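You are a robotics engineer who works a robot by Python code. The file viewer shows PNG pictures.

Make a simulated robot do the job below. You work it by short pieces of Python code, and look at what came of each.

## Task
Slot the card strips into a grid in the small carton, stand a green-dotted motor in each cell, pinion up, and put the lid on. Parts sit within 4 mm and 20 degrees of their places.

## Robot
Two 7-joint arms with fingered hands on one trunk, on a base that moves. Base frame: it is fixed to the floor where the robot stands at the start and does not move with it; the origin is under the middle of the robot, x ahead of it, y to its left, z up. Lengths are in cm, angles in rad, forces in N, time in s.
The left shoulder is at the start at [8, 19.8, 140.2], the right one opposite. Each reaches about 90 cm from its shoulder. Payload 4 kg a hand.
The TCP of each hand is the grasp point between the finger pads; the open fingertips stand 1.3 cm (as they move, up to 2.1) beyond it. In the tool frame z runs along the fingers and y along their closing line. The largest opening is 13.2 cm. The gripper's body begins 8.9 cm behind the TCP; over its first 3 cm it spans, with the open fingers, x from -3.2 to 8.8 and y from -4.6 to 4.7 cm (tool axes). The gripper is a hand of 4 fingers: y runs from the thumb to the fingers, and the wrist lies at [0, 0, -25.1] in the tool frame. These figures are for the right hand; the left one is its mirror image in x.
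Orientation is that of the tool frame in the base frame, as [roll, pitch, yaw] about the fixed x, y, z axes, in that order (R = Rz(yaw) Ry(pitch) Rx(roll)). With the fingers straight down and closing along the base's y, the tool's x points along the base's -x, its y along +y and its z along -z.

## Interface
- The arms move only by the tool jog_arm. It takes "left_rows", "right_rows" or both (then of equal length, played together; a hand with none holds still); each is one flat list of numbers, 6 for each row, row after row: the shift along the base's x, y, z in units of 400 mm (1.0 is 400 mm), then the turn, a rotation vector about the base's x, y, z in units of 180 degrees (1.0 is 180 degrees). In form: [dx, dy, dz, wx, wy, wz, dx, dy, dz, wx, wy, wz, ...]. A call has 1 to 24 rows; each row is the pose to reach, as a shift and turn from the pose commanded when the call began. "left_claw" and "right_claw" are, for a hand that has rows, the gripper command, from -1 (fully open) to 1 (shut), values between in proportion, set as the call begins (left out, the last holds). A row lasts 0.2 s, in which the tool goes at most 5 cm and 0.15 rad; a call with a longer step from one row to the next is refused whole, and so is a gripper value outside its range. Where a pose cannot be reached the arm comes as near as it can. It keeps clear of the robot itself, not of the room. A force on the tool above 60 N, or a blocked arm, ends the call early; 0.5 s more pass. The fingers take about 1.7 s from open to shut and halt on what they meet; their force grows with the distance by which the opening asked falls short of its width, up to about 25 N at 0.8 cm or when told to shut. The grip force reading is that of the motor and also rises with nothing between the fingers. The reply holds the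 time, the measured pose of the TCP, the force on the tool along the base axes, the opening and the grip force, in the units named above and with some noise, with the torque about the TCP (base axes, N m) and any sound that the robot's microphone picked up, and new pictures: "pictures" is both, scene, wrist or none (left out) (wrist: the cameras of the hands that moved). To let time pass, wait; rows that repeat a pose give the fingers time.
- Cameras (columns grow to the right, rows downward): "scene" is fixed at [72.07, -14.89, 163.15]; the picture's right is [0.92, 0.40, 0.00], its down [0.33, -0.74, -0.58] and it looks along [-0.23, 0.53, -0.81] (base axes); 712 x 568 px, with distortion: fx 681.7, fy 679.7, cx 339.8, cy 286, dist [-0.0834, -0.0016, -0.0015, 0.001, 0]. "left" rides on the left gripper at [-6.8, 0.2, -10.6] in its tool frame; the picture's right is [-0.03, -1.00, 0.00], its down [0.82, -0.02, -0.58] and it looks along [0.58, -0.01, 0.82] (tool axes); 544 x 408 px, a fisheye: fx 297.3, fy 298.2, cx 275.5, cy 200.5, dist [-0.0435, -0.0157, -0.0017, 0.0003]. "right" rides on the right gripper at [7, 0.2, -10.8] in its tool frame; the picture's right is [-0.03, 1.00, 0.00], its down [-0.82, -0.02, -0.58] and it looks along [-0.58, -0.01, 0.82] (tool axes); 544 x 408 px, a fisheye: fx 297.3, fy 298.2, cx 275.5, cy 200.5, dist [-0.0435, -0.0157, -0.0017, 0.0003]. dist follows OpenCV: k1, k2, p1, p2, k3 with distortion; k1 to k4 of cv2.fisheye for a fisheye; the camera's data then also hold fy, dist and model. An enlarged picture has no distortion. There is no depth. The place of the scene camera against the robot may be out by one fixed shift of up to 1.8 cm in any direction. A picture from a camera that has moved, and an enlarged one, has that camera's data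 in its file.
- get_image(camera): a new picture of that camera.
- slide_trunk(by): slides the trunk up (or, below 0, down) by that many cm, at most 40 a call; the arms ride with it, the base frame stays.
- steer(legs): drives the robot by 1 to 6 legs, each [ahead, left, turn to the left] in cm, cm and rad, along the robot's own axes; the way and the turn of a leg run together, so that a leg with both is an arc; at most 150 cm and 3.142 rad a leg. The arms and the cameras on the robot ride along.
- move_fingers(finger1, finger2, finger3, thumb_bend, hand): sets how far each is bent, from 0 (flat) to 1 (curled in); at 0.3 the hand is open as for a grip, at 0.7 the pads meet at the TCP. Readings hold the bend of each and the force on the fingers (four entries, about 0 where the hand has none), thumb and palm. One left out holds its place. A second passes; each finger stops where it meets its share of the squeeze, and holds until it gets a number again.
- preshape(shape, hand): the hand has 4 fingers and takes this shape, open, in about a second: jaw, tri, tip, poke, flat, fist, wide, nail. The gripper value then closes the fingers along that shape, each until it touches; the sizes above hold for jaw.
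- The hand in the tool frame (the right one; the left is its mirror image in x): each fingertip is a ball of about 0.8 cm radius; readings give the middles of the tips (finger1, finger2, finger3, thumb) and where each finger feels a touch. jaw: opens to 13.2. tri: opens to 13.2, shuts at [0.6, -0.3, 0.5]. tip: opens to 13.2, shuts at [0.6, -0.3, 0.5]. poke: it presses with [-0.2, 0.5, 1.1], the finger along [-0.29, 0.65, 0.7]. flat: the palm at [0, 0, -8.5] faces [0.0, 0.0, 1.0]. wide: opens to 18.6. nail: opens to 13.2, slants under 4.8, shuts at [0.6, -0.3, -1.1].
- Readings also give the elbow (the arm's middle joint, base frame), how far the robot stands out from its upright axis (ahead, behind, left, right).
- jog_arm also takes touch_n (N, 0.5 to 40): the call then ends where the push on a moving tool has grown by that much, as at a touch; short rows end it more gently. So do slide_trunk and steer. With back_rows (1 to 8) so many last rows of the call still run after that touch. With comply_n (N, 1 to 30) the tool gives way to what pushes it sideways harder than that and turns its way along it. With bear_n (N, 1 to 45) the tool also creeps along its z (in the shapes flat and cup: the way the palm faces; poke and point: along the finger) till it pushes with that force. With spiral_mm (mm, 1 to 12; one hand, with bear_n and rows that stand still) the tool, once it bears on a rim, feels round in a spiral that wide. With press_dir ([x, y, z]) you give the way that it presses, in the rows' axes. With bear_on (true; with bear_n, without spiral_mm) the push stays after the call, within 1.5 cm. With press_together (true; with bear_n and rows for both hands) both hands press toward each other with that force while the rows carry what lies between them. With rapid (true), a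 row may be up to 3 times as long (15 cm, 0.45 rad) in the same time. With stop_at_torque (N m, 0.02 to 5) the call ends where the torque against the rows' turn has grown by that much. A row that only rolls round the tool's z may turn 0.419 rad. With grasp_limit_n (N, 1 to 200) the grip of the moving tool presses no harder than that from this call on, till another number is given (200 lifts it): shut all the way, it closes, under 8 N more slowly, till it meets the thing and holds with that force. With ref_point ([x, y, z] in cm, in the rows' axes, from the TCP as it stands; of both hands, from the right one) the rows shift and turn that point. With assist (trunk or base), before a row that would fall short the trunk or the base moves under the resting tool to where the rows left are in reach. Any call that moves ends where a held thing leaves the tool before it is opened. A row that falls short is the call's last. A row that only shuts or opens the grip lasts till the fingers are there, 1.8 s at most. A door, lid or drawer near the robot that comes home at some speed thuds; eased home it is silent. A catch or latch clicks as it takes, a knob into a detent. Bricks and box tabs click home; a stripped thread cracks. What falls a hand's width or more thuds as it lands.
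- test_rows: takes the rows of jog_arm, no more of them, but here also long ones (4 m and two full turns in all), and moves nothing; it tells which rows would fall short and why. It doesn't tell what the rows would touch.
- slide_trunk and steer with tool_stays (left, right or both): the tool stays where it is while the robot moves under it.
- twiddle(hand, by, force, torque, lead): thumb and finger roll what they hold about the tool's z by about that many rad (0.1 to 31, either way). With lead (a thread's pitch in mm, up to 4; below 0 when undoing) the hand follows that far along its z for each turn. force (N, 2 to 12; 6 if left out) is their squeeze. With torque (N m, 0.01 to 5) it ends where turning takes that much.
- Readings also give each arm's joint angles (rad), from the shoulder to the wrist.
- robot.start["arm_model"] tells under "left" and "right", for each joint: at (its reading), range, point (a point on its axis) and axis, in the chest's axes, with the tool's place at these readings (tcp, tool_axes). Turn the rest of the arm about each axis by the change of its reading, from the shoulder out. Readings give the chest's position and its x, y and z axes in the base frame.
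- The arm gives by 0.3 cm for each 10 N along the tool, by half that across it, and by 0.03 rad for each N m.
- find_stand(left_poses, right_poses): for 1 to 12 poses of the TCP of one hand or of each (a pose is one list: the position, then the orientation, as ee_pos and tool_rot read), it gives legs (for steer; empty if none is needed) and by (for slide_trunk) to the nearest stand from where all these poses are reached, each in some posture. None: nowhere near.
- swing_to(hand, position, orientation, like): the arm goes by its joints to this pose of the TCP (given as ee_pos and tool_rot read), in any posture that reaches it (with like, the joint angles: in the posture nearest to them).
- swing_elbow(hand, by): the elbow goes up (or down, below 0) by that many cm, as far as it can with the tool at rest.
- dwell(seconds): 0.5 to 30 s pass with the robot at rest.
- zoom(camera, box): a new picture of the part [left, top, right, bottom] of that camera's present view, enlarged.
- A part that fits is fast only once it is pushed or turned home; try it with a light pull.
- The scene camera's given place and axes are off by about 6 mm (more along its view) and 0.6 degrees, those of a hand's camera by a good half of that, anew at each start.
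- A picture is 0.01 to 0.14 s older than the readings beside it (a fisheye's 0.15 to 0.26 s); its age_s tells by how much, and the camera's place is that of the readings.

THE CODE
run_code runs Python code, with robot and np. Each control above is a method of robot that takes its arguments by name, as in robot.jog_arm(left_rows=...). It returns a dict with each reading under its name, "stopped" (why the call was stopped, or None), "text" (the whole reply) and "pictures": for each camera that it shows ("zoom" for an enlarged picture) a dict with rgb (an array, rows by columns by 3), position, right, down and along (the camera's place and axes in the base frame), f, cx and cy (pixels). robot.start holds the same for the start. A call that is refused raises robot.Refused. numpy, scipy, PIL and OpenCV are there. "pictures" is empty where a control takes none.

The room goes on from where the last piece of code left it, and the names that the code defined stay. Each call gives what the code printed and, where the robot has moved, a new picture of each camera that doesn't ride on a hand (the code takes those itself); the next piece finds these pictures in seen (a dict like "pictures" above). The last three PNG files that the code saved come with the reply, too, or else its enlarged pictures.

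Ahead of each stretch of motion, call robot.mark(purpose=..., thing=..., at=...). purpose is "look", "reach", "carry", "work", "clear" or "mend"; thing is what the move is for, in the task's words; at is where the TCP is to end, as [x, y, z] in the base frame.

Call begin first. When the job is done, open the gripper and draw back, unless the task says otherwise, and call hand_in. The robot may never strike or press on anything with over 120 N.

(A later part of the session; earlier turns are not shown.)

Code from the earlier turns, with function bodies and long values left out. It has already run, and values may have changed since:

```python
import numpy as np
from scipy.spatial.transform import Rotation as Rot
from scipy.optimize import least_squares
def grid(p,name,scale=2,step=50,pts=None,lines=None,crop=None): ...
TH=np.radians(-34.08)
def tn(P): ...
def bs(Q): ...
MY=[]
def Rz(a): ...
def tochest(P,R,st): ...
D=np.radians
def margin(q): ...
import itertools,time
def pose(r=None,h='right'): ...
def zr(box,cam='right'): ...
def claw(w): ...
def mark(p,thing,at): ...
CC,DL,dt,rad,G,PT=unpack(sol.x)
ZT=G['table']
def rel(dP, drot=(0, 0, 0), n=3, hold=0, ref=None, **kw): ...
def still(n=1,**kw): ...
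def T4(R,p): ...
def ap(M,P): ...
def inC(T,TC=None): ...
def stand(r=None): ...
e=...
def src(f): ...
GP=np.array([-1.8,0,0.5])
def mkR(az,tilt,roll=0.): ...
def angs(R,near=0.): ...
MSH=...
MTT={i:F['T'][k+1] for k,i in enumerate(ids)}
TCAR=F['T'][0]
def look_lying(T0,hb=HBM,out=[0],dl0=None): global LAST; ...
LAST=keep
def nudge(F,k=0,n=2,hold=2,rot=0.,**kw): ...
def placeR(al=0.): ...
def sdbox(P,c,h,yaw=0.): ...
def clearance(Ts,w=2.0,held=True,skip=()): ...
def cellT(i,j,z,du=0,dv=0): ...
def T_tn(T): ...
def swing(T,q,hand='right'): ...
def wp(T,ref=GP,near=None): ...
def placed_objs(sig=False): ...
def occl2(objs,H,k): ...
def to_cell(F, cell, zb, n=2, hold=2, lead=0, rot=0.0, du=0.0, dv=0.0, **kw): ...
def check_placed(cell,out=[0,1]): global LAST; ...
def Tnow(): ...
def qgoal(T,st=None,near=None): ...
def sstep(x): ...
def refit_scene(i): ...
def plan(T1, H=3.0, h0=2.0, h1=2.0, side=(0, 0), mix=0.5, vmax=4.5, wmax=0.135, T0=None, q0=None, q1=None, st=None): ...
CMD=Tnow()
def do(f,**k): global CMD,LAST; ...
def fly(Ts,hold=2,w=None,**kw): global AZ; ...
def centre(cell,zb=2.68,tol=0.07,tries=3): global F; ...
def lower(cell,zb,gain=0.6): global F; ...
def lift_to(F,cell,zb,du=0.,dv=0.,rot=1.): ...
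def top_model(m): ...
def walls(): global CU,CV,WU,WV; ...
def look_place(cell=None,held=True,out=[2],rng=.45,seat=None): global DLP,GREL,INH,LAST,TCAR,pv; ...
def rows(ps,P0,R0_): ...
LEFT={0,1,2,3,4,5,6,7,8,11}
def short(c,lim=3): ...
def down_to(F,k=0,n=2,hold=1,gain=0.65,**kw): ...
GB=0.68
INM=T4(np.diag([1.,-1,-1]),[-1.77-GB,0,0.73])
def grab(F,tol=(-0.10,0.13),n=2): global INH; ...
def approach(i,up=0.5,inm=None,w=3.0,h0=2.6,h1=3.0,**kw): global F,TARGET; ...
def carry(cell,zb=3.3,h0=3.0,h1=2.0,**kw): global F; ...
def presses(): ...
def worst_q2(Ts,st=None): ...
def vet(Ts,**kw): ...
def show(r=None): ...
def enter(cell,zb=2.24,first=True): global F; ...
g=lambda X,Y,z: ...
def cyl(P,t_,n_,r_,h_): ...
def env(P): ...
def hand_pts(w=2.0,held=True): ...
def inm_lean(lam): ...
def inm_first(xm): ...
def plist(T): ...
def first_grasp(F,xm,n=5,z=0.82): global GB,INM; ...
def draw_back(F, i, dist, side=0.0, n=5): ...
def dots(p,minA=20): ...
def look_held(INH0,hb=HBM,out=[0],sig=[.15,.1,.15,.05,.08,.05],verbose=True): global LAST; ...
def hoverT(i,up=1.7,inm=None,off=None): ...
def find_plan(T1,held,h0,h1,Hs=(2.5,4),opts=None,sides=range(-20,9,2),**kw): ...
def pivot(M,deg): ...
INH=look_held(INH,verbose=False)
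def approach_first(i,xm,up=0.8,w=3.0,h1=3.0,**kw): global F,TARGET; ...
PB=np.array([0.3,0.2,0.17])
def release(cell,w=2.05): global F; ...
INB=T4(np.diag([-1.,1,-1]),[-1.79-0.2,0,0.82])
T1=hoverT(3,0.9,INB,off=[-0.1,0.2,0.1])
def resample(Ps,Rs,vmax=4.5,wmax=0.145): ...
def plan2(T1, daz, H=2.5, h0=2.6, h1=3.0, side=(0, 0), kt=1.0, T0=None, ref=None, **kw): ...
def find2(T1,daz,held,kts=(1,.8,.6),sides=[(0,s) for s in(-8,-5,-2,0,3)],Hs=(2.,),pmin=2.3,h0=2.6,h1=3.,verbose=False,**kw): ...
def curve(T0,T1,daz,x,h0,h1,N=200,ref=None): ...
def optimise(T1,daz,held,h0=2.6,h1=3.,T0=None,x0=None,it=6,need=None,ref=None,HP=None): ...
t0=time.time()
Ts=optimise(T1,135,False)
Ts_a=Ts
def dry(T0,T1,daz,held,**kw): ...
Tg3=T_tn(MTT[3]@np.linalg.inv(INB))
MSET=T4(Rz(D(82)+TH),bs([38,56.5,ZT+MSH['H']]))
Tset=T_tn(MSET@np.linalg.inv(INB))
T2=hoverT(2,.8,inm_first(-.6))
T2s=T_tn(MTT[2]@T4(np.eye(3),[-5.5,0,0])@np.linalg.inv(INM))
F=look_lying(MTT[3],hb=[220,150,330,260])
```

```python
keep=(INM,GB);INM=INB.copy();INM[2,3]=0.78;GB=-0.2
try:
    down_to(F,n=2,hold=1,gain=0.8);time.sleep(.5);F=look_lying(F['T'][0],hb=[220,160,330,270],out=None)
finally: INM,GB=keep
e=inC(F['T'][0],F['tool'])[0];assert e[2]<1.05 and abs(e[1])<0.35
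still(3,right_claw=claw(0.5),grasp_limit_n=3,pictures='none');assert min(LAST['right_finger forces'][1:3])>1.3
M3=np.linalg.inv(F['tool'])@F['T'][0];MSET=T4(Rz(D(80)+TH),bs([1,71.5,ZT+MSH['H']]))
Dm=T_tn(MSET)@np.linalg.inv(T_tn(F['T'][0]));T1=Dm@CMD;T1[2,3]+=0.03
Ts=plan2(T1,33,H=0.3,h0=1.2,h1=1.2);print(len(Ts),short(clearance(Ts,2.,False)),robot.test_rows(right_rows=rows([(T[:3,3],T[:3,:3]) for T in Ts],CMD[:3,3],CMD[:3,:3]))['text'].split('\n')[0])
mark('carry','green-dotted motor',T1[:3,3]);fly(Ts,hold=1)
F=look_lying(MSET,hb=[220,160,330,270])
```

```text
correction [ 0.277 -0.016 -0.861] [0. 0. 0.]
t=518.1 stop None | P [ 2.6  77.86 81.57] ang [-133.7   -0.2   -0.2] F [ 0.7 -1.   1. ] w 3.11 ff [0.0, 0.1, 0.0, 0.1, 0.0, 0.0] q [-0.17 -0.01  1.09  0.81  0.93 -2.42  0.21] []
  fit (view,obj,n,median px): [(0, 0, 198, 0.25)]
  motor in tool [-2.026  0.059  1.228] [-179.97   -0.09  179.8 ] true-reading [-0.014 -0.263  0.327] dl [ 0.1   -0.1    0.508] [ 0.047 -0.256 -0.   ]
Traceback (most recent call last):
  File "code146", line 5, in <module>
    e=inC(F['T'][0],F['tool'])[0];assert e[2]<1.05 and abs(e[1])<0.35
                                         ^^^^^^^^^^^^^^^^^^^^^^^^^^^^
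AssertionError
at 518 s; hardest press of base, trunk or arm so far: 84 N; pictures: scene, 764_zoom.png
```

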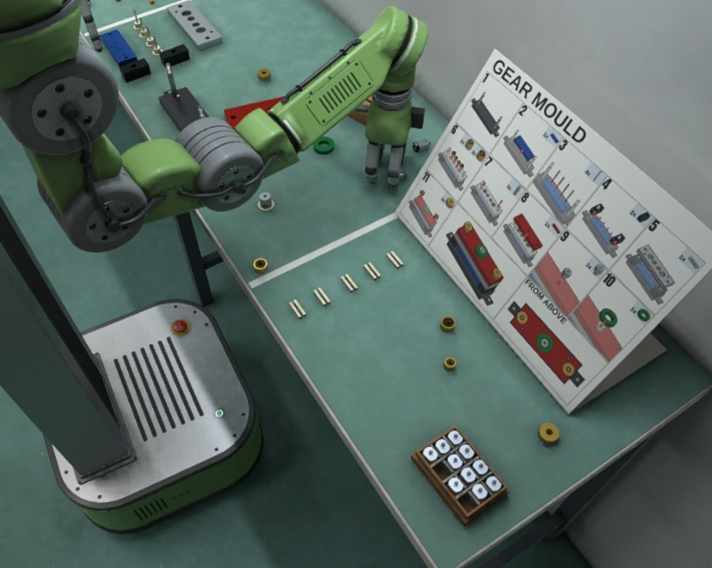

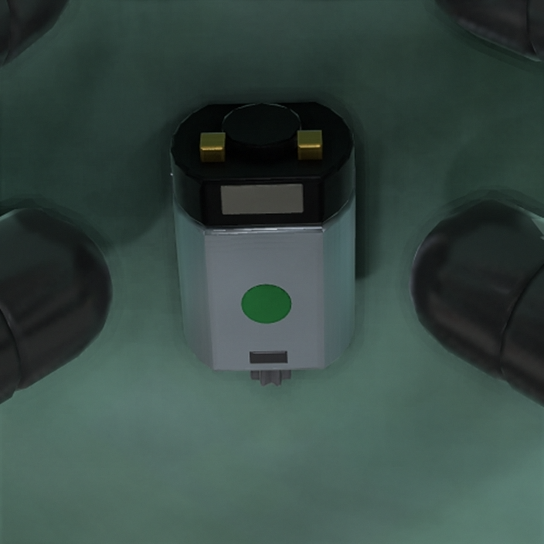

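```python
still(3,right_claw=claw(0.5),grasp_limit_n=3,pictures='none');assert min(LAST['right_finger forces'][1:3])>1.3
F=look_lying(F['T'][0],hb=[220,160,330,270],out=None)
MSET=T4(Rz(D(80)+TH),bs([1,71.5,ZT+MSH['H']]))
Dm=T_tn(MSET)@np.linalg.inv(T_tn(F['T'][0]));T1=Dm@CMD;T1[2,3]+=0.03
Ts=plan2(T1,33,H=0.3,h0=1.2,h1=1.2);tt_=robot.test_rows(right_rows=rows([(T[:3,3],T[:3,:3]) for T in Ts],CMD[:3,3],CMD[:3,:3]))['text'].split('\n')[0];print(len(Ts),short(clearance(Ts,2.,False)),tt_);assert tt_.startswith('every')
mark('carry','green-dotted motor',T1[:3,3]);fly(Ts,hold=2)
F=look_lying(MSET,hb=[220,160,330,270])
```

```text
t=523.7 stop None | P [ 2.56 77.88 81.68] ang [-133.7   -0.1   -0.2] F [-0.2  0.2  2.4] w 1.21 ff [0.0, 2.8, 2.4, 0.0, 0.0, 0.0] q [-0.17 -0.01  1.09  0.81  0.93 -2.42  0.21] []
  fit (view,obj,n,median px): [(0, 0, 166, 0.31)]
  motor in tool [-1.995 -0.002  1.023] [179.77  -0.1  179.58] true-reading [ 0.005 -0.222  0.011] dl [-0.022 -0.019  0.091] [ 0.181 -0.155 -0.   ]
7 {'table': (0.3, 6), 'poster': (2.6, 0)} every row is in reach
t=526.2 stop None | P [ 0.68 69.86 81.49] ang [-100.3   -0.     0. ] F [-0.9 -0.7  0.2] w 0.33 ff [0.0, 0.1, 0.1, 0.0, 0.0, 0.1] q [-0.24 -0.36  1.23  1.09  1.04 -2.57 -0.19] []
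Traceback (most recent call last):
  File "code147", line 7, in <module>
    F=look_lying(MSET,hb=[220,160,330,270])
  File "code76", line 23, in look_lying
    d=[x for x in dots(pic,200)];q=hc(pic);u0=proj(q,ap(T0,[0,0,MSH['H']]))[0];c=min(d,key=lambda x:np.linalg.norm(x[0]-u0))[0]
                                                                                 ~~~^^^^^^^^^^^^^^^^^^^^^^^^^^^^^^^^^^^^^^^^
ValueError: min() iterable argument is empty
at 526 s; hardest press of base, trunk or arm so far: 84 N; pictures: scene, 767_zoom.png, 770_zoom.png
```

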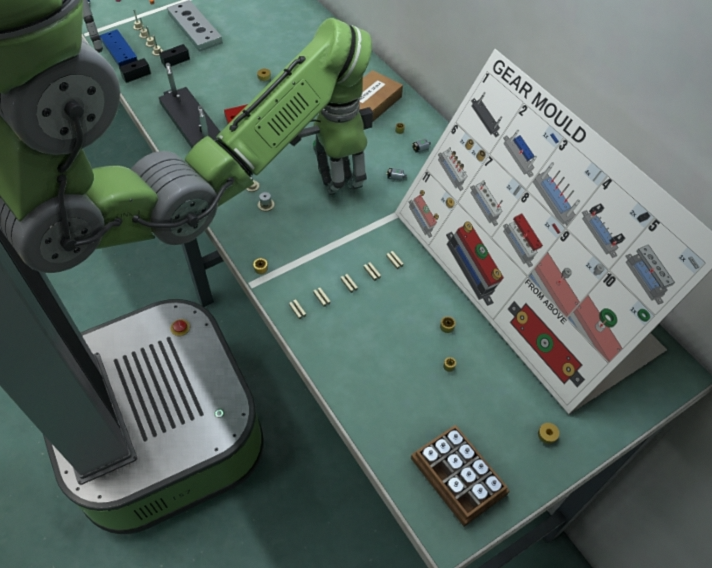

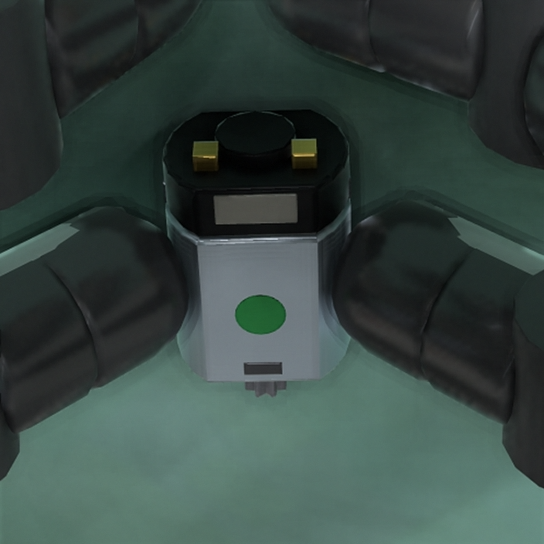

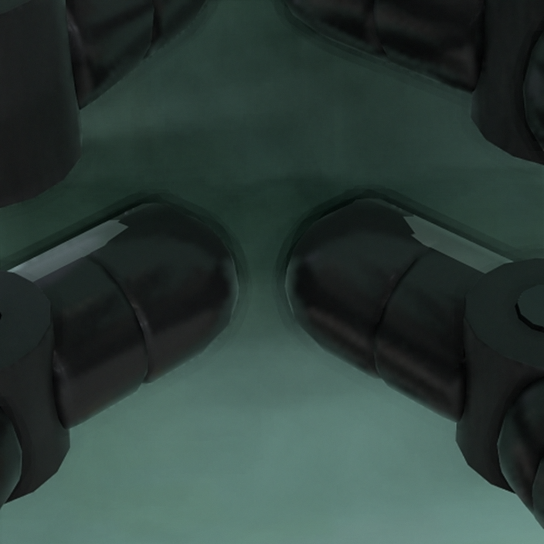

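```python
refit_scene(3)
INB[2,3]=0.73
T1=hoverT(3,0.45,INB,off=[0.15,0.18,0.18]);Ts=plan2(T1,-33,H=0.2,h0=2.3,h1=1.9)
tt_=robot.test_rows(right_rows=rows([(T[:3,3],T[:3,:3]) for T in Ts],CMD[:3,3],CMD[:3,:3]))['text'].split('\n')[0];TARGET=-1;print(len(Ts),short(clearance(Ts[:-3],3.,False)),tt_);TARGET=3;assert tt_.startswith('every')
mark('mend','green-dotted motor',T1[:3,3]);fly(Ts,w=3.0,hold=2)
F=look_lying(MTT[3],hb=[220,160,330,270],out=None);print('  commanded-true',CMD[:3,3]-tn(F['tool'][:3,3]))
keep=(INM,GB);INM=INB.copy();INM[2,3]=0.66;GB=-0.2
try:
    down_to(F,n=2,hold=2,gain=0.7);F=look_lying(F['T'][0],hb=[220,160,330,270])
finally: INM,GB=keep
```

```text
fit (view,obj,n,median px): [(0, 0, 176, 0.27)]
  motor 3 [ 3.971 79.063 80.679] 46.6
8 {'table': (1.5, 0), 'm3': (1.3, 4)} every row is in reach
t=528.3 stop None | P [ 2.77 77.76 81.98] ang [-133.3    0.2    0.2] F [-0.9  0.   0.5] w 2.77 ff [0.0, 0.0, 0.1, 0.0, 0.0, 0.1] q [-0.17 -0.03  1.15  0.74  0.88 -2.37  0.17] []
  fit (view,obj,n,median px): [(0, 0, 192, 0.27)]
  motor in tool [-1.959  0.093  1.198] [-179.64   -0.36 -180.  ] true-reading [-0.092 -0.184 -0.115] dl [ 0.083 -0.15   0.226] [-0.006 -0.133 -0.   ]
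  commanded-true [0.071 0.222 0.174]
  correction [-0.059  0.029 -0.538] [0. 0. 0.]
t=529.2 stop None | P [ 2.58 77.82 81.43] ang [-133.3    0.2    0.1] F [ 0.5 -0.2  0.4] w 2.77 ff [0.2, 0.1, 0.0, 0.1, 0.0, 0.0] q [-0.17 -0.03  1.13  0.75  0.87 -2.35  0.15] []
  fit (view,obj,n,median px): [(0, 0, 193, 0.29)]
  motor in tool [-1.962  0.074  0.768] [-179.76   -0.35 -179.9 ] true-reading [ 0.098 -0.236  0.005] dl [ 0.223 -0.134  0.103] [-0.011 -0.271 -0.   ]
at 529 s; hardest press of base, trunk or arm so far: 84 N; pictures: scene, z1.png
```

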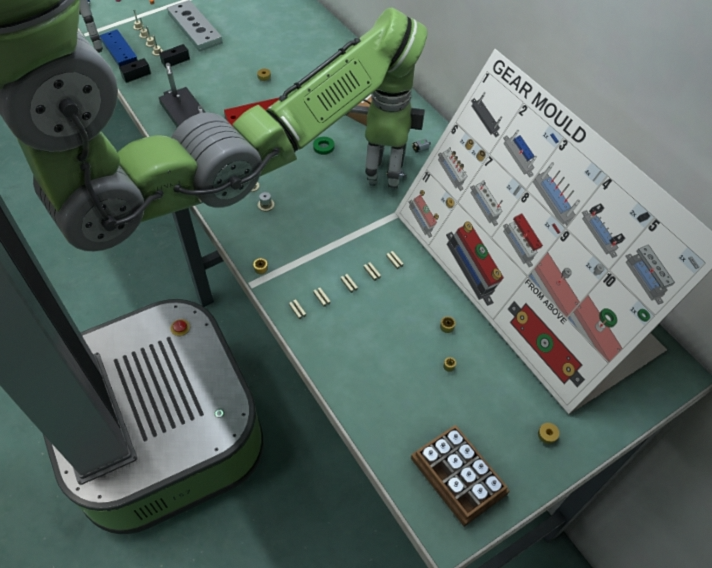

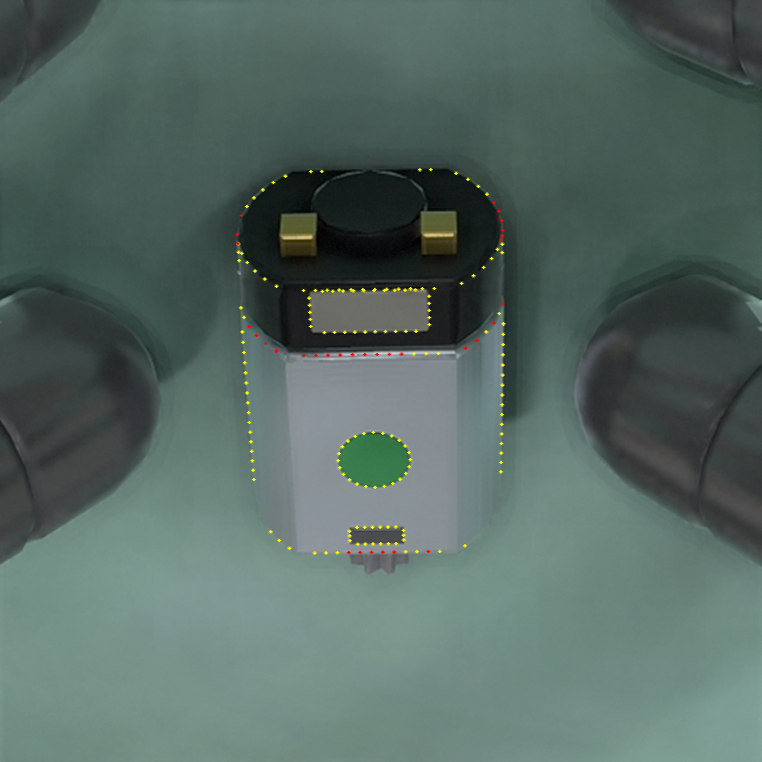

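```python
still(3,right_claw=claw(0.5),grasp_limit_n=3,pictures='none');assert min(LAST['right_finger forces'][1:3])>1.3
F=look_lying(F['T'][0],hb=[220,160,330,270],out=None)
Dm=T_tn(MSET)@np.linalg.inv(T_tn(F['T'][0]));T1=Dm@CMD;T1[2,3]+=0.1
Ts=plan2(T1,33,H=0.3,h0=1.2,h1=1.2)
mark('carry','green-dotted motor',T1[:3,3]);fly(Ts,hold=2)
F=look_lying(MSET,hb=[220,160,330,270])
```

```text
t=530.2 stop None | P [ 2.59 77.8  81.42] ang [-133.3    0.2    0.1] F [ 1.2 -0.3 -0.3] w 1.34 ff [0.0, 2.7, 2.6, 0.1, 0.0, 0.0] q [-0.17 -0.03  1.13  0.75  0.87 -2.35  0.15] []
  fit (view,obj,n,median px): [(0, 0, 164, 0.31)]
  motor in tool [-1.935  0.002  0.692] [-179.78    0.35 -179.78] true-reading [ 0.059 -0.145 -0.038] dl [ 0.183 -0.047  0.06 ] [-0.119  0.428 -0.   ]
t=532.3 stop None | P [ 0.53 69.78 81.69] ang [-100.1    0.1    0.1] F [ 0.5 -0.4 -0.3] w 1.34 ff [0.0, 2.6, 2.6, 0.0, 0.2, 0.1] q [-0.24 -0.38  1.28  1.04  1.   -2.52 -0.23] []
  fit (view,obj,n,median px): [(0, 0, 163, 0.4)]
  motor in tool [-1.887  0.004  0.65 ] [-179.91    0.64 -179.88] true-reading [ 0.145 -0.132 -0.34 ] dl [ 0.123 -0.106 -0.02 ] [-0.57  0.46  0.  ]
at 533 s; hardest press of base, trunk or arm so far: 84 N; pictures: scene, z1.png
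```

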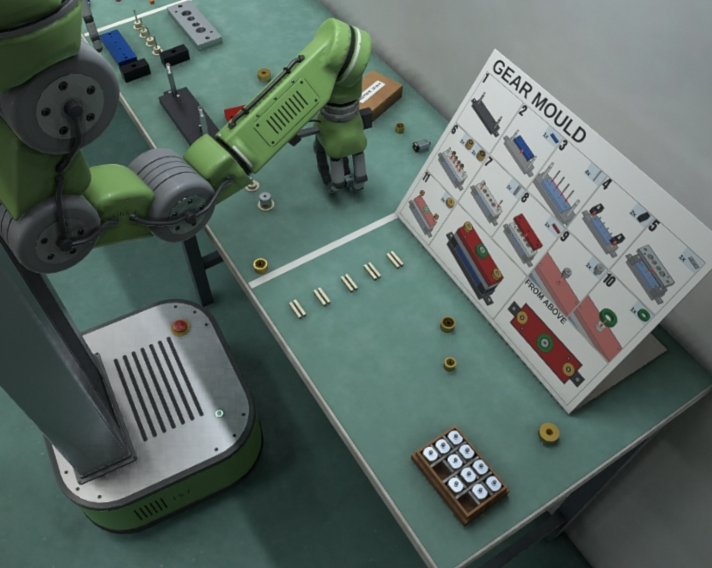

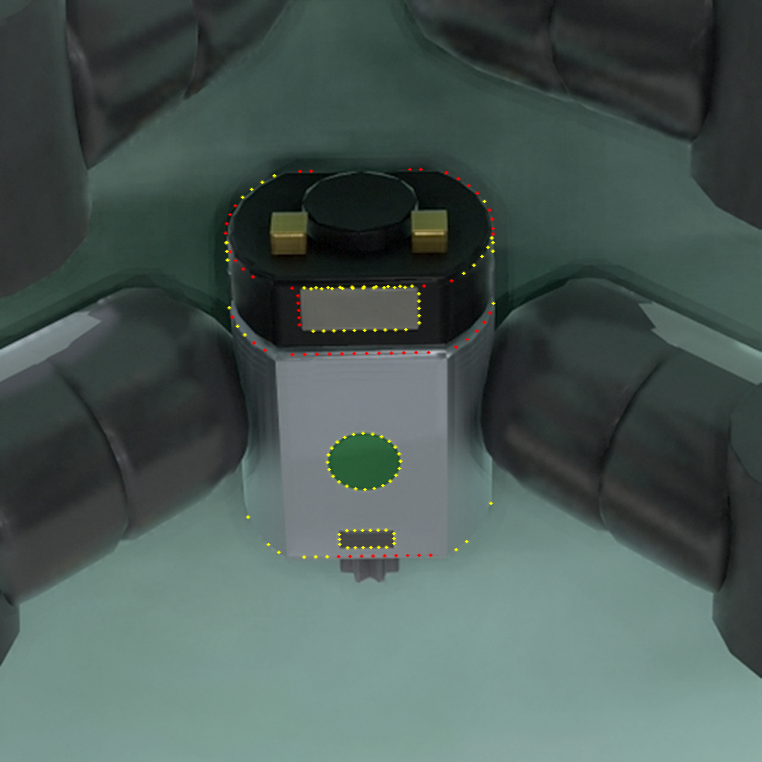

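```python
rel([0,0,-0.2],n=1,hold=1,pictures='none')
MTT[3]=F['T'][0];TARGET=2
T1=hoverT(2,0.7,inm_first(-.5),off=[0.05,0.1,0.15]);print(short(clearance([T1,T_tn(MTT[2]@np.linalg.inv(inm_first(-.5)))],2.8,False)))
Ts=plan2(T1,-179,H=0.5,h0=3.2,h1=2.6,side=(-1,-1));TARGET=-1
print(short(clearance(Ts[2:-3],2.8,False),3),short(clearance(Ts,2.8,False),3));TARGET=2
qs=[qgoal(T) for T in Ts];print(len(Ts),min(margin(q) if q is not None else -1 for q in qs),qs[-1],robot.test_rows(right_rows=rows([(T[:3,3],T[:3,:3]) for T in [Ts[int(round(i))] for i in np.linspace(0,len(Ts)-1,24)]],CMD[:3,3],CMD[:3,:3]))['text'].split('\n')[0])
```

```text
t=535.7 stop None | P [ 0.56 69.79 81.43] ang [-100.1    0.1   -0. ] F [-0.4  0.2  0.3] w 1.34 ff [0.1, 2.7, 2.7, 0.0, 0.0, 0.0] q [-0.24 -0.38  1.27  1.05  1.   -2.52 -0.23] []
{'table': (0.0, 1), 'wall': (1.5, 0), 'g4': (0.8, 1)}
{'wall': (1.9, 20), 'g4': (2.8, 19), 'm2': (2.1, 20), 'm3': (1.9, 0)} {'table': (0.9, 25), 'wall': (1.5, 25), 'g4': (1.5, 25), 'm2': (-0.3, 25), 'm3': (-0.1, 0)}
26 0.2247659548524581 [-0.204  0.359  0.945  0.442  0.759 -2.171  2.61 ] every row is in reach
at 536 s; hardest press of base, trunk or arm so far: 84 N; pictures: scene
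```

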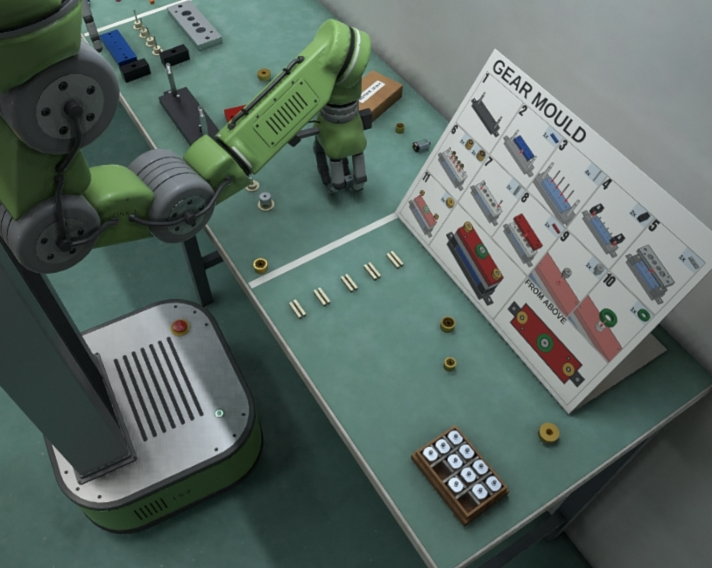

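```python
mark('clear','green-dotted motor',pose()[0]);still(2,right_claw=claw(2.8),pictures='none')
mark('reach','green-dotted motor',T1[:3,3]-[0,0,.7]);fly(Ts)
F=look_lying(MTT[2],hb=[215,75,335,195]);print('  commanded-true',CMD[:3,3]-tn(F['tool'][:3,3]),short(clearance([T_tn(F['tool'])],2.8,False)))
grid(zr([360,70,470,180],'scene'),'z2.png',1.5)
```

```text
t=537.6 stop None | P [ 0.57 69.8  81.43] ang [-100.1    0.1   -0. ] F [ 0.3  0.4 -0.4] w 2.8 ff [0.1, 0.0, 0.0, 0.0, 0.0, 0.0] q [-0.24 -0.38  1.27  1.05  1.   -2.52 -0.23] []
t=541.1 stop None | P [-2.52 77.53 85.32] ang [160.3  -0.1   0.1] F [ 0.1 -0.4  0.2] w 2.8 ff [0.0, 0.0, 0.1, 0.0, 0.1, 0.0] q [-0.28 -0.04  1.47  0.38  0.82 -2.27  1.37] []
t=543.9 stop None | P [-0.1  84.74 82.25] ang [81.2  0.3 -0.2] F [ 0.   0.1 -0.9] w 2.8 ff [0.1, 0.0, 0.0, 0.0, 0.0, 0.0] q [-0.21  0.38  1.14  0.09  0.66 -2.    2.52] []
  fit (view,obj,n,median px): [(0, 0, 212, 0.34)]
  motor in tool [2.406 0.031 1.528] [-179.9     0.63   -0.45] true-reading [ 0.081 -0.166 -0.024] dl [-0.005 -0.444  0.181] [-0.288  0.306 -0.   ]
  commanded-true [0.11  0.191 0.056] {'table': (0.8, 0), 'wall': (1.5, 0), 'g4': (1.3, 0)}
at 544 s; hardest press of base, trunk or arm so far: 84 N; pictures: scene, z1.png, z2.png
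```

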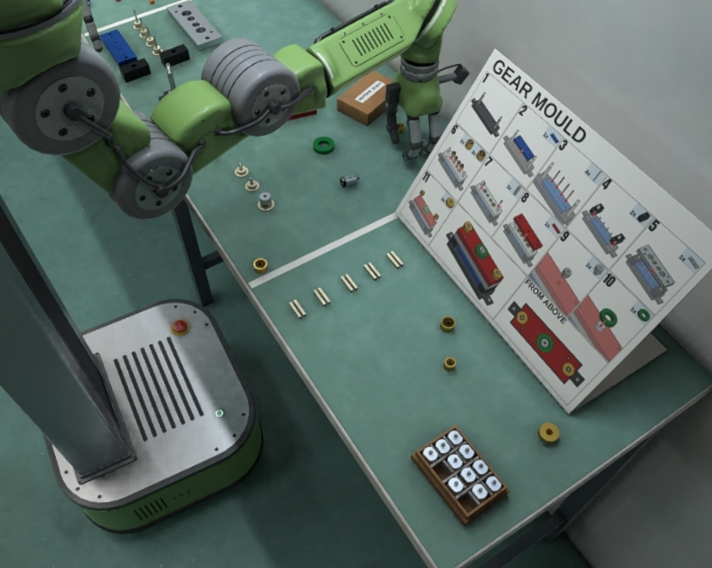

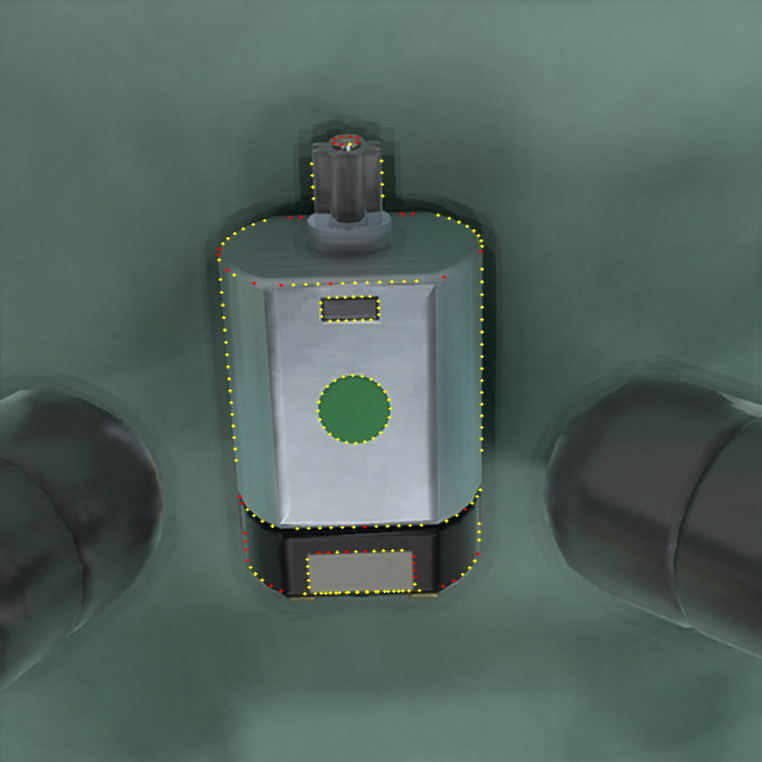

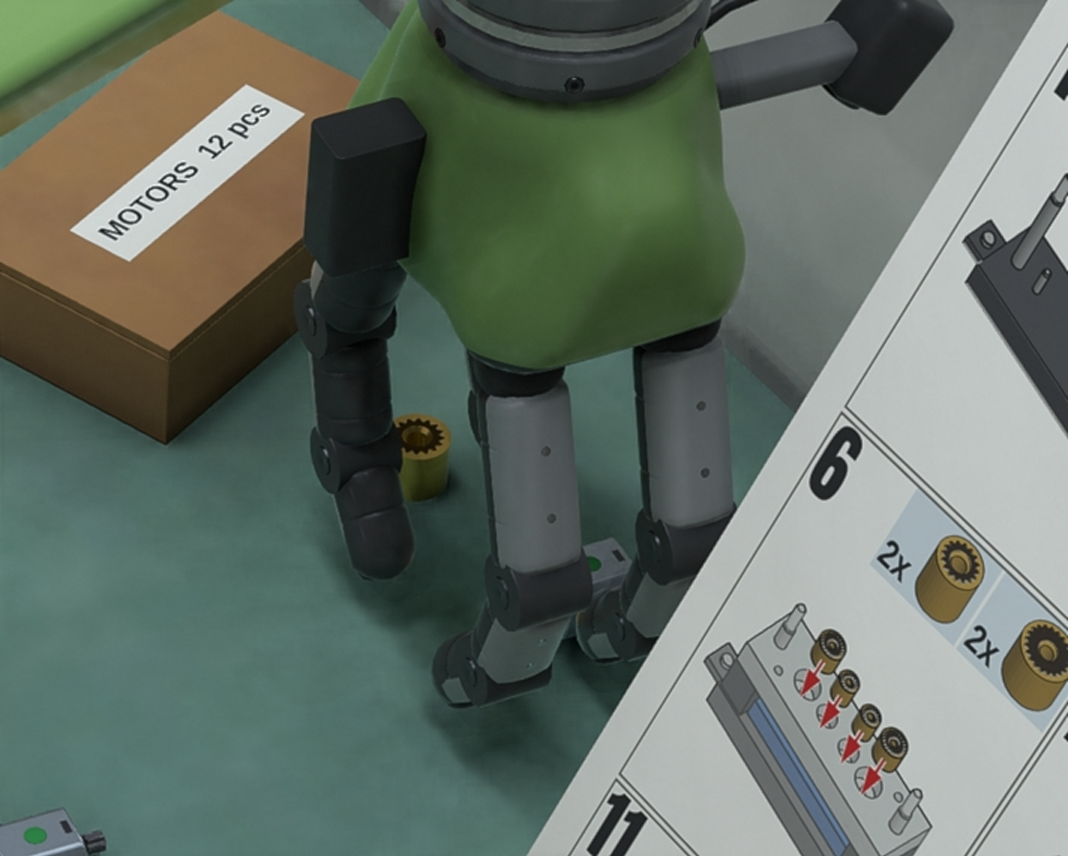

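```python
def first_grasp(F,xm,n=2,z=0.74):
    global INM,GB
    keep=(INM,GB);INM=inm_first(xm);INM[2,3]=z;GB=xm
    try:
        down_to(F,n=n,hold=2,gain=0.7);F=look_lying(F['T'][0],hb=[215,85,335,205],out=None);e=inC(F['T'][0],F['tool'])[0]-INM[:3,3]
        if e[2]>0.12 or abs(e[1])>0.35 or abs(e[0])>0.35: nudge(F,n=1);F=look_lying(F['T'][0],hb=[215,85,335,205],out=None)
    finally: INM,GB=keep
    still(3,right_claw=claw(0.5),grasp_limit_n=3,pictures='none');ff=LAST['right_finger forces'];assert min(ff[0],ff[4])>1.2,ff
    return F
refit_scene0=refit_scene
PT['m3']=ap(MTT[3],[0,0,MSH['H']]);MY[3]=D(80);refit_scene(3)
print(short(clearance([T_tn(MTT[2]@T4(np.eye(3),[-5.2,-0.6,0])@np.linalg.inv(INM))],3.,False)))
F=first_grasp(F,-0.55)
F=draw_back(F,2,5.2,side=-0.6,n=5)
```

```text
fit (view,obj,n,median px): [(0, 0, 175, 0.25)]
  motor 3 [ 0.922 71.548 80.679] 79.5
{'table': (0.0, 0), 'wall': (2.1, 0), 'g4': (1.1, 0)}
  correction [ 0.032  0.036 -0.794] [0. 0. 0.]
t=544.8 stop None | P [ 0.02 84.97 81.51] ang [81.3  0.3 -0.1] F [-0.3 -0.3 -0.6] w 2.8 ff [0.1, 0.0, 0.1, 0.0, 0.1, 0.0] q [-0.21  0.38  1.11  0.15  0.66 -2.01  2.52] []
  fit (view,obj,n,median px): [(0, 0, 217, 0.33)]
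  motor in tool [ 2.329 -0.026  0.793] [-179.9     0.67   -0.4 ] true-reading [ 0.033 -0.335 -0.018] dl [ 0.021 -0.341  0.144] [-0.218  0.279 -0.   ]
t=546.0 stop None | P [ 0.02 84.97 81.53] ang [81.3  0.3 -0.1] F [-0.1  0.   0.2] w 1.32 ff [2.8, 0.0, 0.0, 0.0, 3.0, 0.1] q [-0.21  0.38  1.11  0.14  0.66 -2.01  2.52] []
t=547.7 stop None | P [-0.09 79.51 81.59] ang [81.3  0.3 -0.1] F [ 0.4  0.8 -0.3] w 1.31 ff [2.8, 0.0, 0.1, 0.0, 2.7, 0.1] q [-0.22  0.05  1.41  0.23  0.71 -2.09  2.58] []
t=550.6 stop None | P [ 0.59 84.13 81.86] ang [81.1  0.  -0.1] F [-0.4  0.6 -0.2] w 2.99 ff [0.1, 0.0, 0.0, 0.0, 0.0, 0.0] q [-0.2   0.32  1.18  0.17  0.68 -2.04  2.52] []
  fit (view,obj,n,median px): [(0, 0, 219, 0.35)]
  motor in tool [-2.281  0.089  1.285] [179.96   0.39  -0.38] true-reading [-0.103 -0.158  0.082] dl [-0.104 -0.305  0.156] [-0.283  0.312 -0.   ]
at 551 s; hardest press of base, trunk or arm so far: 84 N; pictures: scene, z1.png
```

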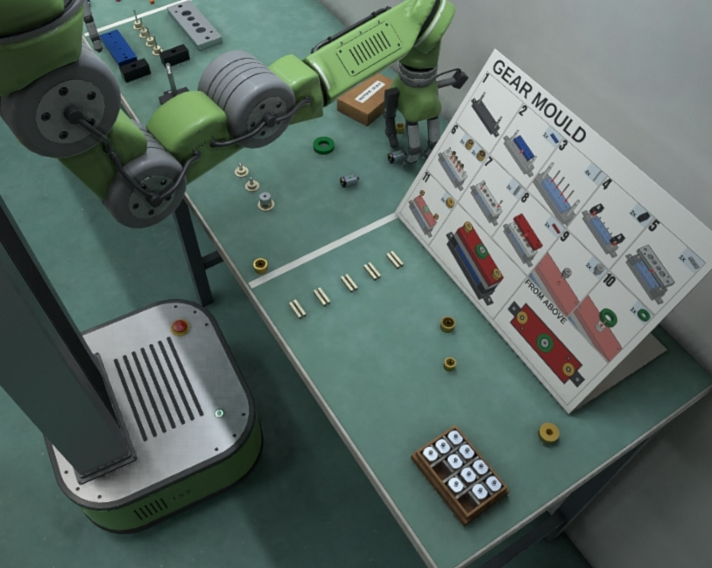

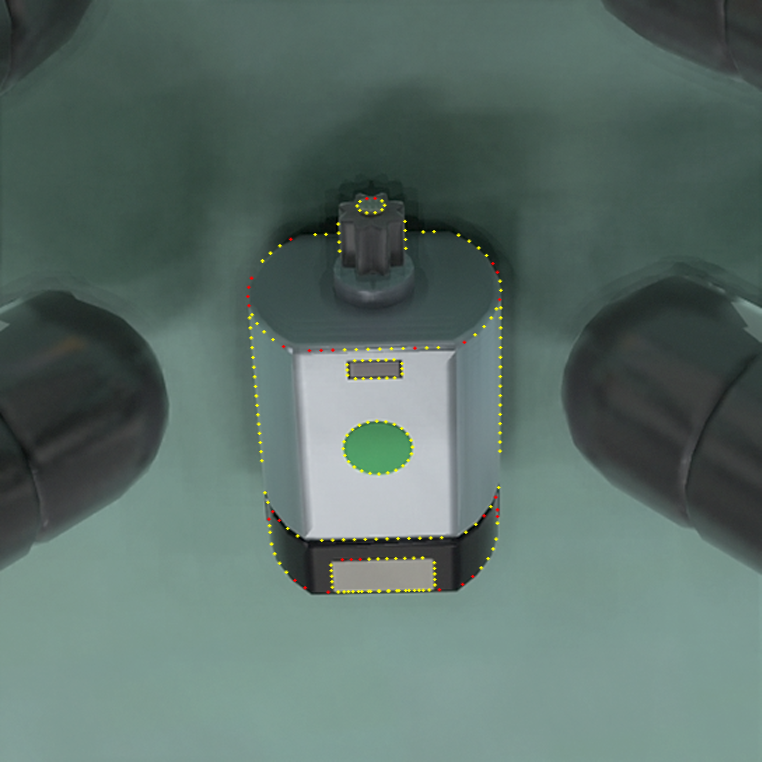

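```python
print(inC(F['T'][0],F['tool']), INM, INH, PB)
print(pose())
```

```text
(array([-2.281,  0.089,  1.285]), array([179.96,   0.39,  -0.38])) [[ 1.    0.    0.   -2.45]
 [ 0.   -1.    0.    0.  ]
 [ 0.    0.   -1.    0.73]
 [ 0.    0.    0.    1.  ]] [[ 1.     0.006 -0.011 -2.451]
 [ 0.006 -1.    -0.003 -0.003]
 [-0.011  0.003 -1.     0.658]
 [ 0.     0.     0.     1.   ]] [0.3  0.2  0.17]
(array([ 0.59 , 84.129, 81.86 ]), array([[ 0.154,  0.988,  0.003],
       [ 0.988, -0.154, -0.   ],
       [ 0.   ,  0.003, -1.   ]]))
at 551 s; hardest press of base, trunk or arm so far: 84 N; pictures: none, as the robot has not moved
```

```python
grab(F)
print(LAST['right_finger forces'], pose())
```

```text
correction [ 0.07   0.098 -0.552] [0. 0. 0.]
t=551.5 stop None | P [ 0.5  84.28 81.52] ang [81.2  0.  -0.1] F [ 0.9 -0.  -0.9] w 3.04 ff [0.0, 0.0, 0.0, 0.0, 0.0, 0.1] q [-0.2   0.32  1.16  0.17  0.67 -2.02  2.52] []
  fit (view,obj,n,median px): [(0, 0, 217, 0.34)]
  motor in tool [-2.347  0.066  0.751] [-179.99    0.26   -0.34] true-reading [ 0.016 -0.247 -0.108] dl [-0.23  -0.456  0.19 ] [-0.235  0.225 -0.   ]
t=557.1 stop None | P [ 0.52 84.26 81.55] ang [81.2  0.  -0.1] F [0.7 0.9 2.1] w 1.23 ff [0.0, 5.0, 3.4, 0.0, 0.0, 0.0] q [-0.2   0.32  1.16  0.17  0.67 -2.02  2.52] []
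  fit (view,obj,n,median px): [(0, 0, 178, 0.43)]
  fit (view,obj,n,median px): [(0, 0, 178, 0.49)]
  in hand [-2.366  0.011  0.783] [0.162 0.36  0.909] [(0, 0, 178, 0.43341131316385173)]
[0.0, 5.0, 3.4, 0.0, 0.0, 0.0] (array([ 0.522, 84.264, 81.55 ]), array([[ 0.152,  0.988,  0.003],
       [ 0.988, -0.152, -0.   ],
       [ 0.   ,  0.003, -1.   ]]))
at 557 s; hardest press of base, trunk or arm so far: 84 N; pictures: scene, 802_zoom.png, 804_zoom.png
```

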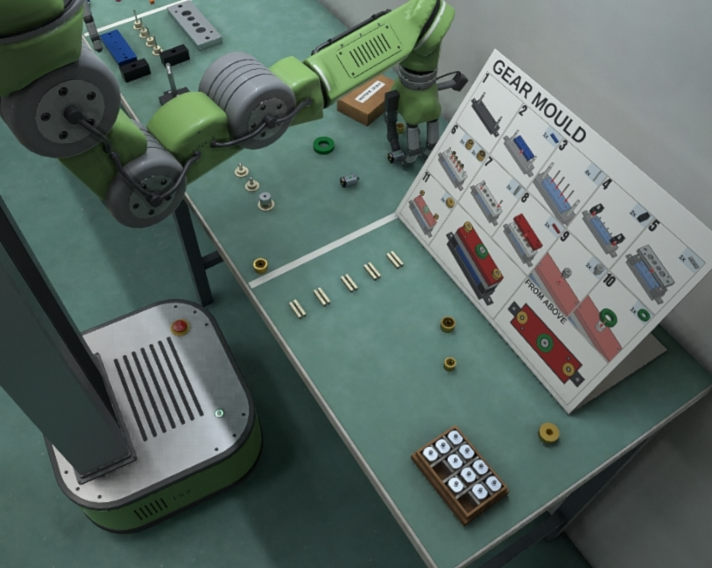

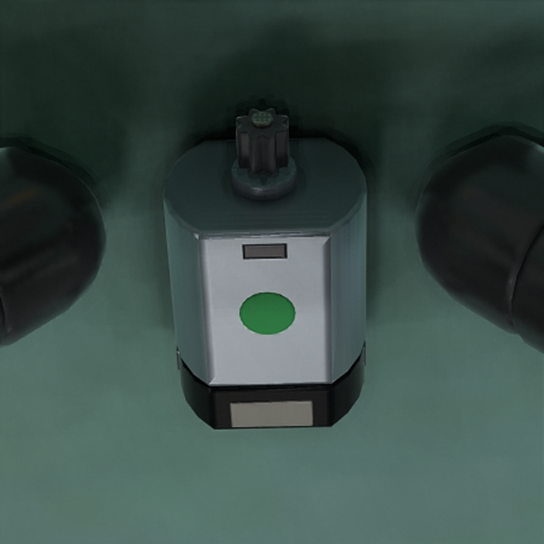

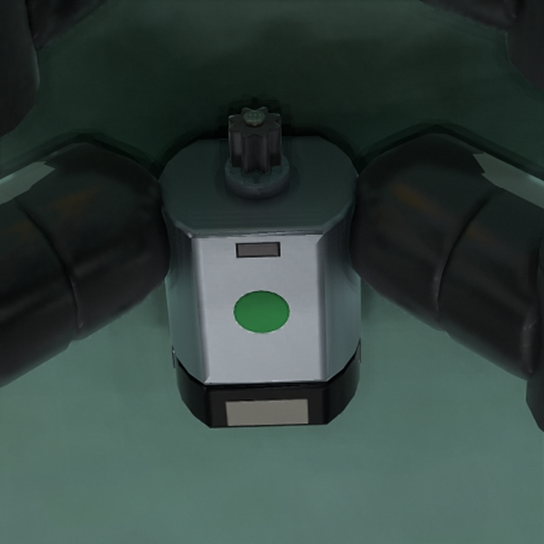

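```python
cell=(1,2)
T1=T_tn(TCAR@cellT(*cell,3.4+1.53)@np.linalg.inv(INH));T1[:3,3]+=PB
print(T1[:3,3],angs(T1[:3,:3]),angs(CMD[:3,:3]))
Ts=optimise(T1,11,True,h0=3,h1=2.5)
print(len(Ts), vet(Ts,held=True,T0=CMD))
for T in Ts[::2]: print(T[:3,3].round(1),np.round(angs(T[:3,:3]),0))
```

```text
[50.391 53.11  87.403] [ 1.604 -1.577  0.016] [ 1.42  0.   -0.  ]
  cost 2.88 [-5.5 -4.1  4.2 -3.4  6.8  1.8  2.  -0.4  8.4 -1.7  2.  -1. ]
  worst q2 -0.46  rows 21 no ik [] margin 0.18 clear(mid) {'table': (5.2, 0), 'wall': (5.1, 0), 'poster': (3.1, 1), 'carton': (2.1, 15)} top z 94 | every row is in reach True
21 True
[ 0.8 84.3 82.6] [ 1.  0. -0.]
[ 1.3 81.7 87.1] [ 1. -0.  0.]
[ 5.3 76.5 92.5] [ 2. -0.  0.]
[13.7 74.5 94.1] [ 2. -0.  0.]
[22.5 73.5 93.7] [ 2. -0.  0.]
[31.  71.6 92.7] [ 2. -1.  0.]
[38.8 67.8 91.6] [ 2. -1.  0.]
[44.2 62.6 90.9] [ 2. -1.  0.]
[48.1 57.1 90.3] [ 2. -1.  0.]
[50.4 53.1 89.2] [ 2. -2.  0.]
[50.4 53.1 87.4] [ 2. -2.  0.]
at 559 s; hardest press of base, trunk or arm so far: 84 N; pictures: scene
```

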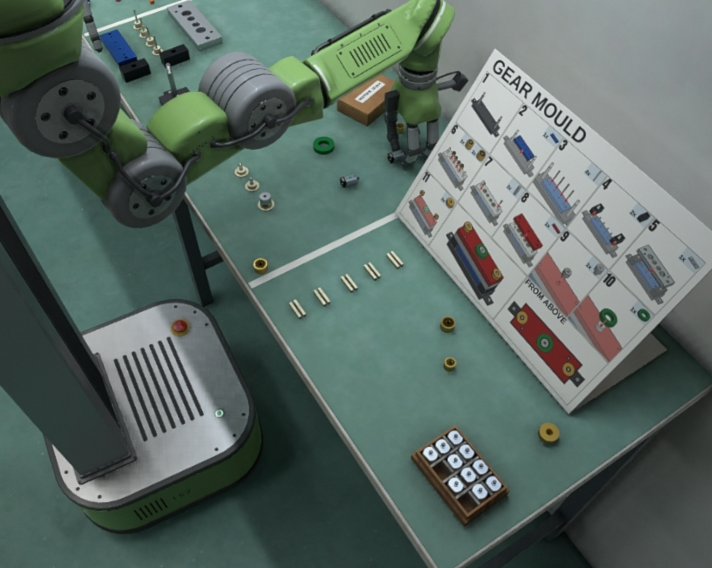

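```python
mark('carry','green-dotted motor',T1[:3,3]-[0,0,2.8]);fly(Ts)
F=look_place(cell);print('  commanded-true',CMD[:3,3]-tn(F['tool'][:3,3]))
```

```text
t=565.1 stop None | P [50.4  53.17 87.47] ang [ 92.  -90.1   1. ] F [-0.3 -0.6  0.4] w 1.2 ff [0.1, 3.6, 3.6, 0.1, 0.1, 0.1] q [ 1.57  0.01  0.78  0.62  2.26 -2.07  0.56] []
  in hand [-2.351 -0.013  0.868] [-0.701 -0.83   0.602] [(0, 0, 174, 0.3844503514617741)]
  px [(0, 0, 228, 0.47), (0, 1, 174, 0.36), (1, 0, 577, 0.26), (1, 1, 104, 0.28), (2, 0, 139, 0.14), (2, 1, 174, 0.35)] 
  carton moved [ 0.006 -0.003  0.   ] [0.   0.   0.13] drot [ 0.21  0.09 -0.03] CU [-3.671 -1.264  1.173  3.625] CV [ 2.026 -0.016 -2.042] W [2.08 2.14 2.14 2.17] [1.75 1.74 1.72]
  ==> back face vs cell [-0.04   0.131  3.517] turn (about u,v,z) [ 1.   0.5 -0.9] in hand [-2.365 -0.013  0.886]
  commanded-true [0.294 0.195 0.057]
at 567 s; hardest press of base, trunk or arm so far: 84 N; pictures: scene, z1.png
```

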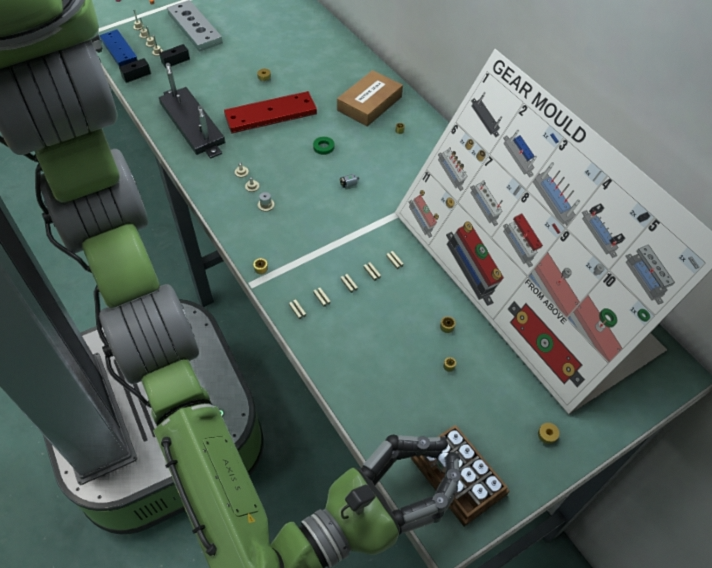

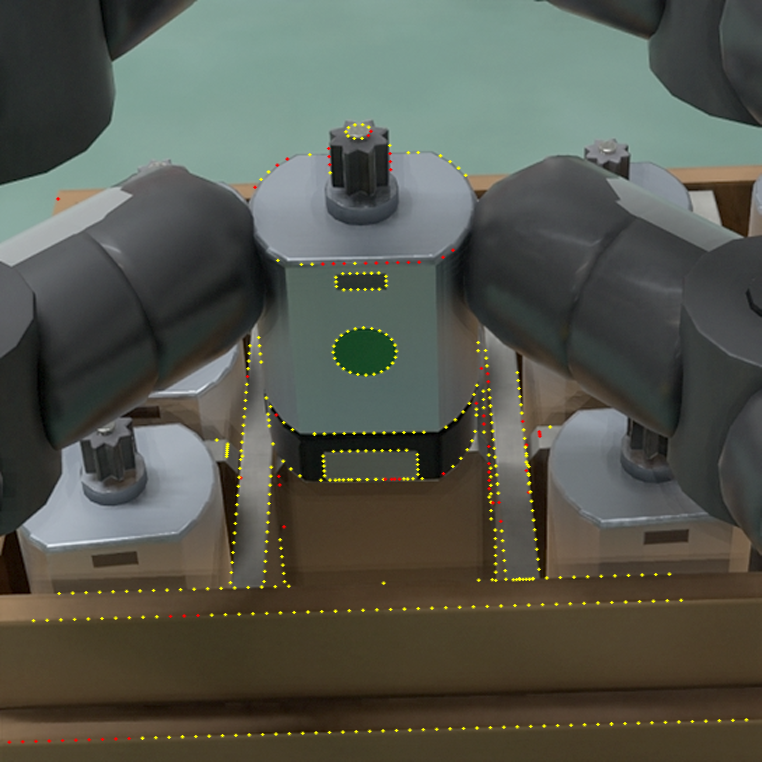

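```python
r=enter(cell,zb=2.24)
print(r, F['b'],F['e'])
```

```text
t=570.0 stop None | P [50.42 53.04 86.68] ang [ 91.9 -90.1   1. ] F [-1.4 -0.6 -1.8] w 1.2 ff [0.0, 3.6, 3.6, 0.0, 0.0, 0.0] q [ 1.57  0.03  0.76  0.6   2.26 -2.08  0.54] []
  in hand [-2.339 -0.009  0.858] [-0.906 -1.013  0.573] [(0, 0, 172, 0.3420386023396039)]
  px [(0, 0, 224, 0.28), (0, 1, 176, 0.29), (1, 0, 583, 0.29), (1, 1, 110, 0.48), (2, 0, 199, 0.42), (2, 1, 174, 0.34)] 
  carton moved [-0.     0.004  0.   ] [ 0.    0.   -0.01] drot [0.2  0.12 0.02] CU [-3.669 -1.263  1.171  3.626] CV [ 2.024 -0.02  -2.044] W [2.08 2.13 2.14 2.17] [1.75 1.74 1.71]
  ==> back face vs cell [-0.082 -0.024  2.623] turn (about u,v,z) [ 1.4  0.6 -1.1] in hand [-2.285 -0.013  0.82 ]
t=573.6 stop None | P [50.52 53.01 86.46] ang [ 91.9 -90.1   1. ] F [-1.1  0.4  0.2] w 1.2 ff [0.0, 3.6, 3.6, 0.0, 0.0, 0.2] q [ 1.57  0.04  0.75  0.6   2.26 -2.08  0.53] []
  in hand [-2.308 -0.007  0.824] [-0.987 -1.146  0.56 ] [(0, 0, 172, 0.32068688009457946)]
  px [(0, 0, 222, 0.35), (0, 1, 173, 0.41), (1, 0, 584, 0.27), (1, 1, 112, 0.51), (2, 0, 213, 0.44), (2, 1, 175, 0.34)] 
  carton moved [ 0. -0.  0.] [ 0.    0.   -0.01] drot [0.2  0.13 0.  ] CU [-3.67  -1.266  1.17   3.625] CV [ 2.024 -0.02  -2.044] W [2.08 2.13 2.14 2.17] [1.75 1.74 1.71]
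  ==> back face vs cell [ 0.001 -0.058  2.575] turn (about u,v,z) [ 1.5  0.6 -0.9] in hand [-2.282 -0.01   0.799]
t=577.5 stop None | P [50.45 53.06 86.19] ang [ 91.9 -90.1   1.1] F [-0.7 -0.1 -0.1] w 1.2 ff [0.0, 3.6, 3.6, 0.0, 0.1, 0.1] q [ 1.57  0.04  0.74  0.59  2.25 -2.07  0.52] []
  in hand [-2.328 -0.012  0.842] [-0.693 -0.868  0.611] [(0, 0, 169, 0.37793751716908586)]
  px [(0, 0, 212, 0.42), (0, 1, 153, 0.36), (1, 0, 583, 0.28), (1, 1, 111, 0.38), (2, 0, 202, 0.36), (2, 1, 154, 0.36)] 
  carton moved [ 0. -0.  0.] [ 0.  0. -0.] drot [ 0.12  0.1  -0.01] CU [-3.67  -1.265  1.17   3.625] CV [ 2.024 -0.02  -2.044] W [2.08 2.13 2.14 2.17] [1.75 1.73 1.71]
  ==> back face vs cell [-0.025  0.044  2.281] turn (about u,v,z) [ 1.2  0.5 -0.9] in hand [-2.296 -0.012  0.812]
True [-0.025  0.044  2.281] [ 1.211  0.547 -0.937]
at 579 s; hardest press of base, trunk or arm so far: 84 N; pictures: scene, z1.png
```

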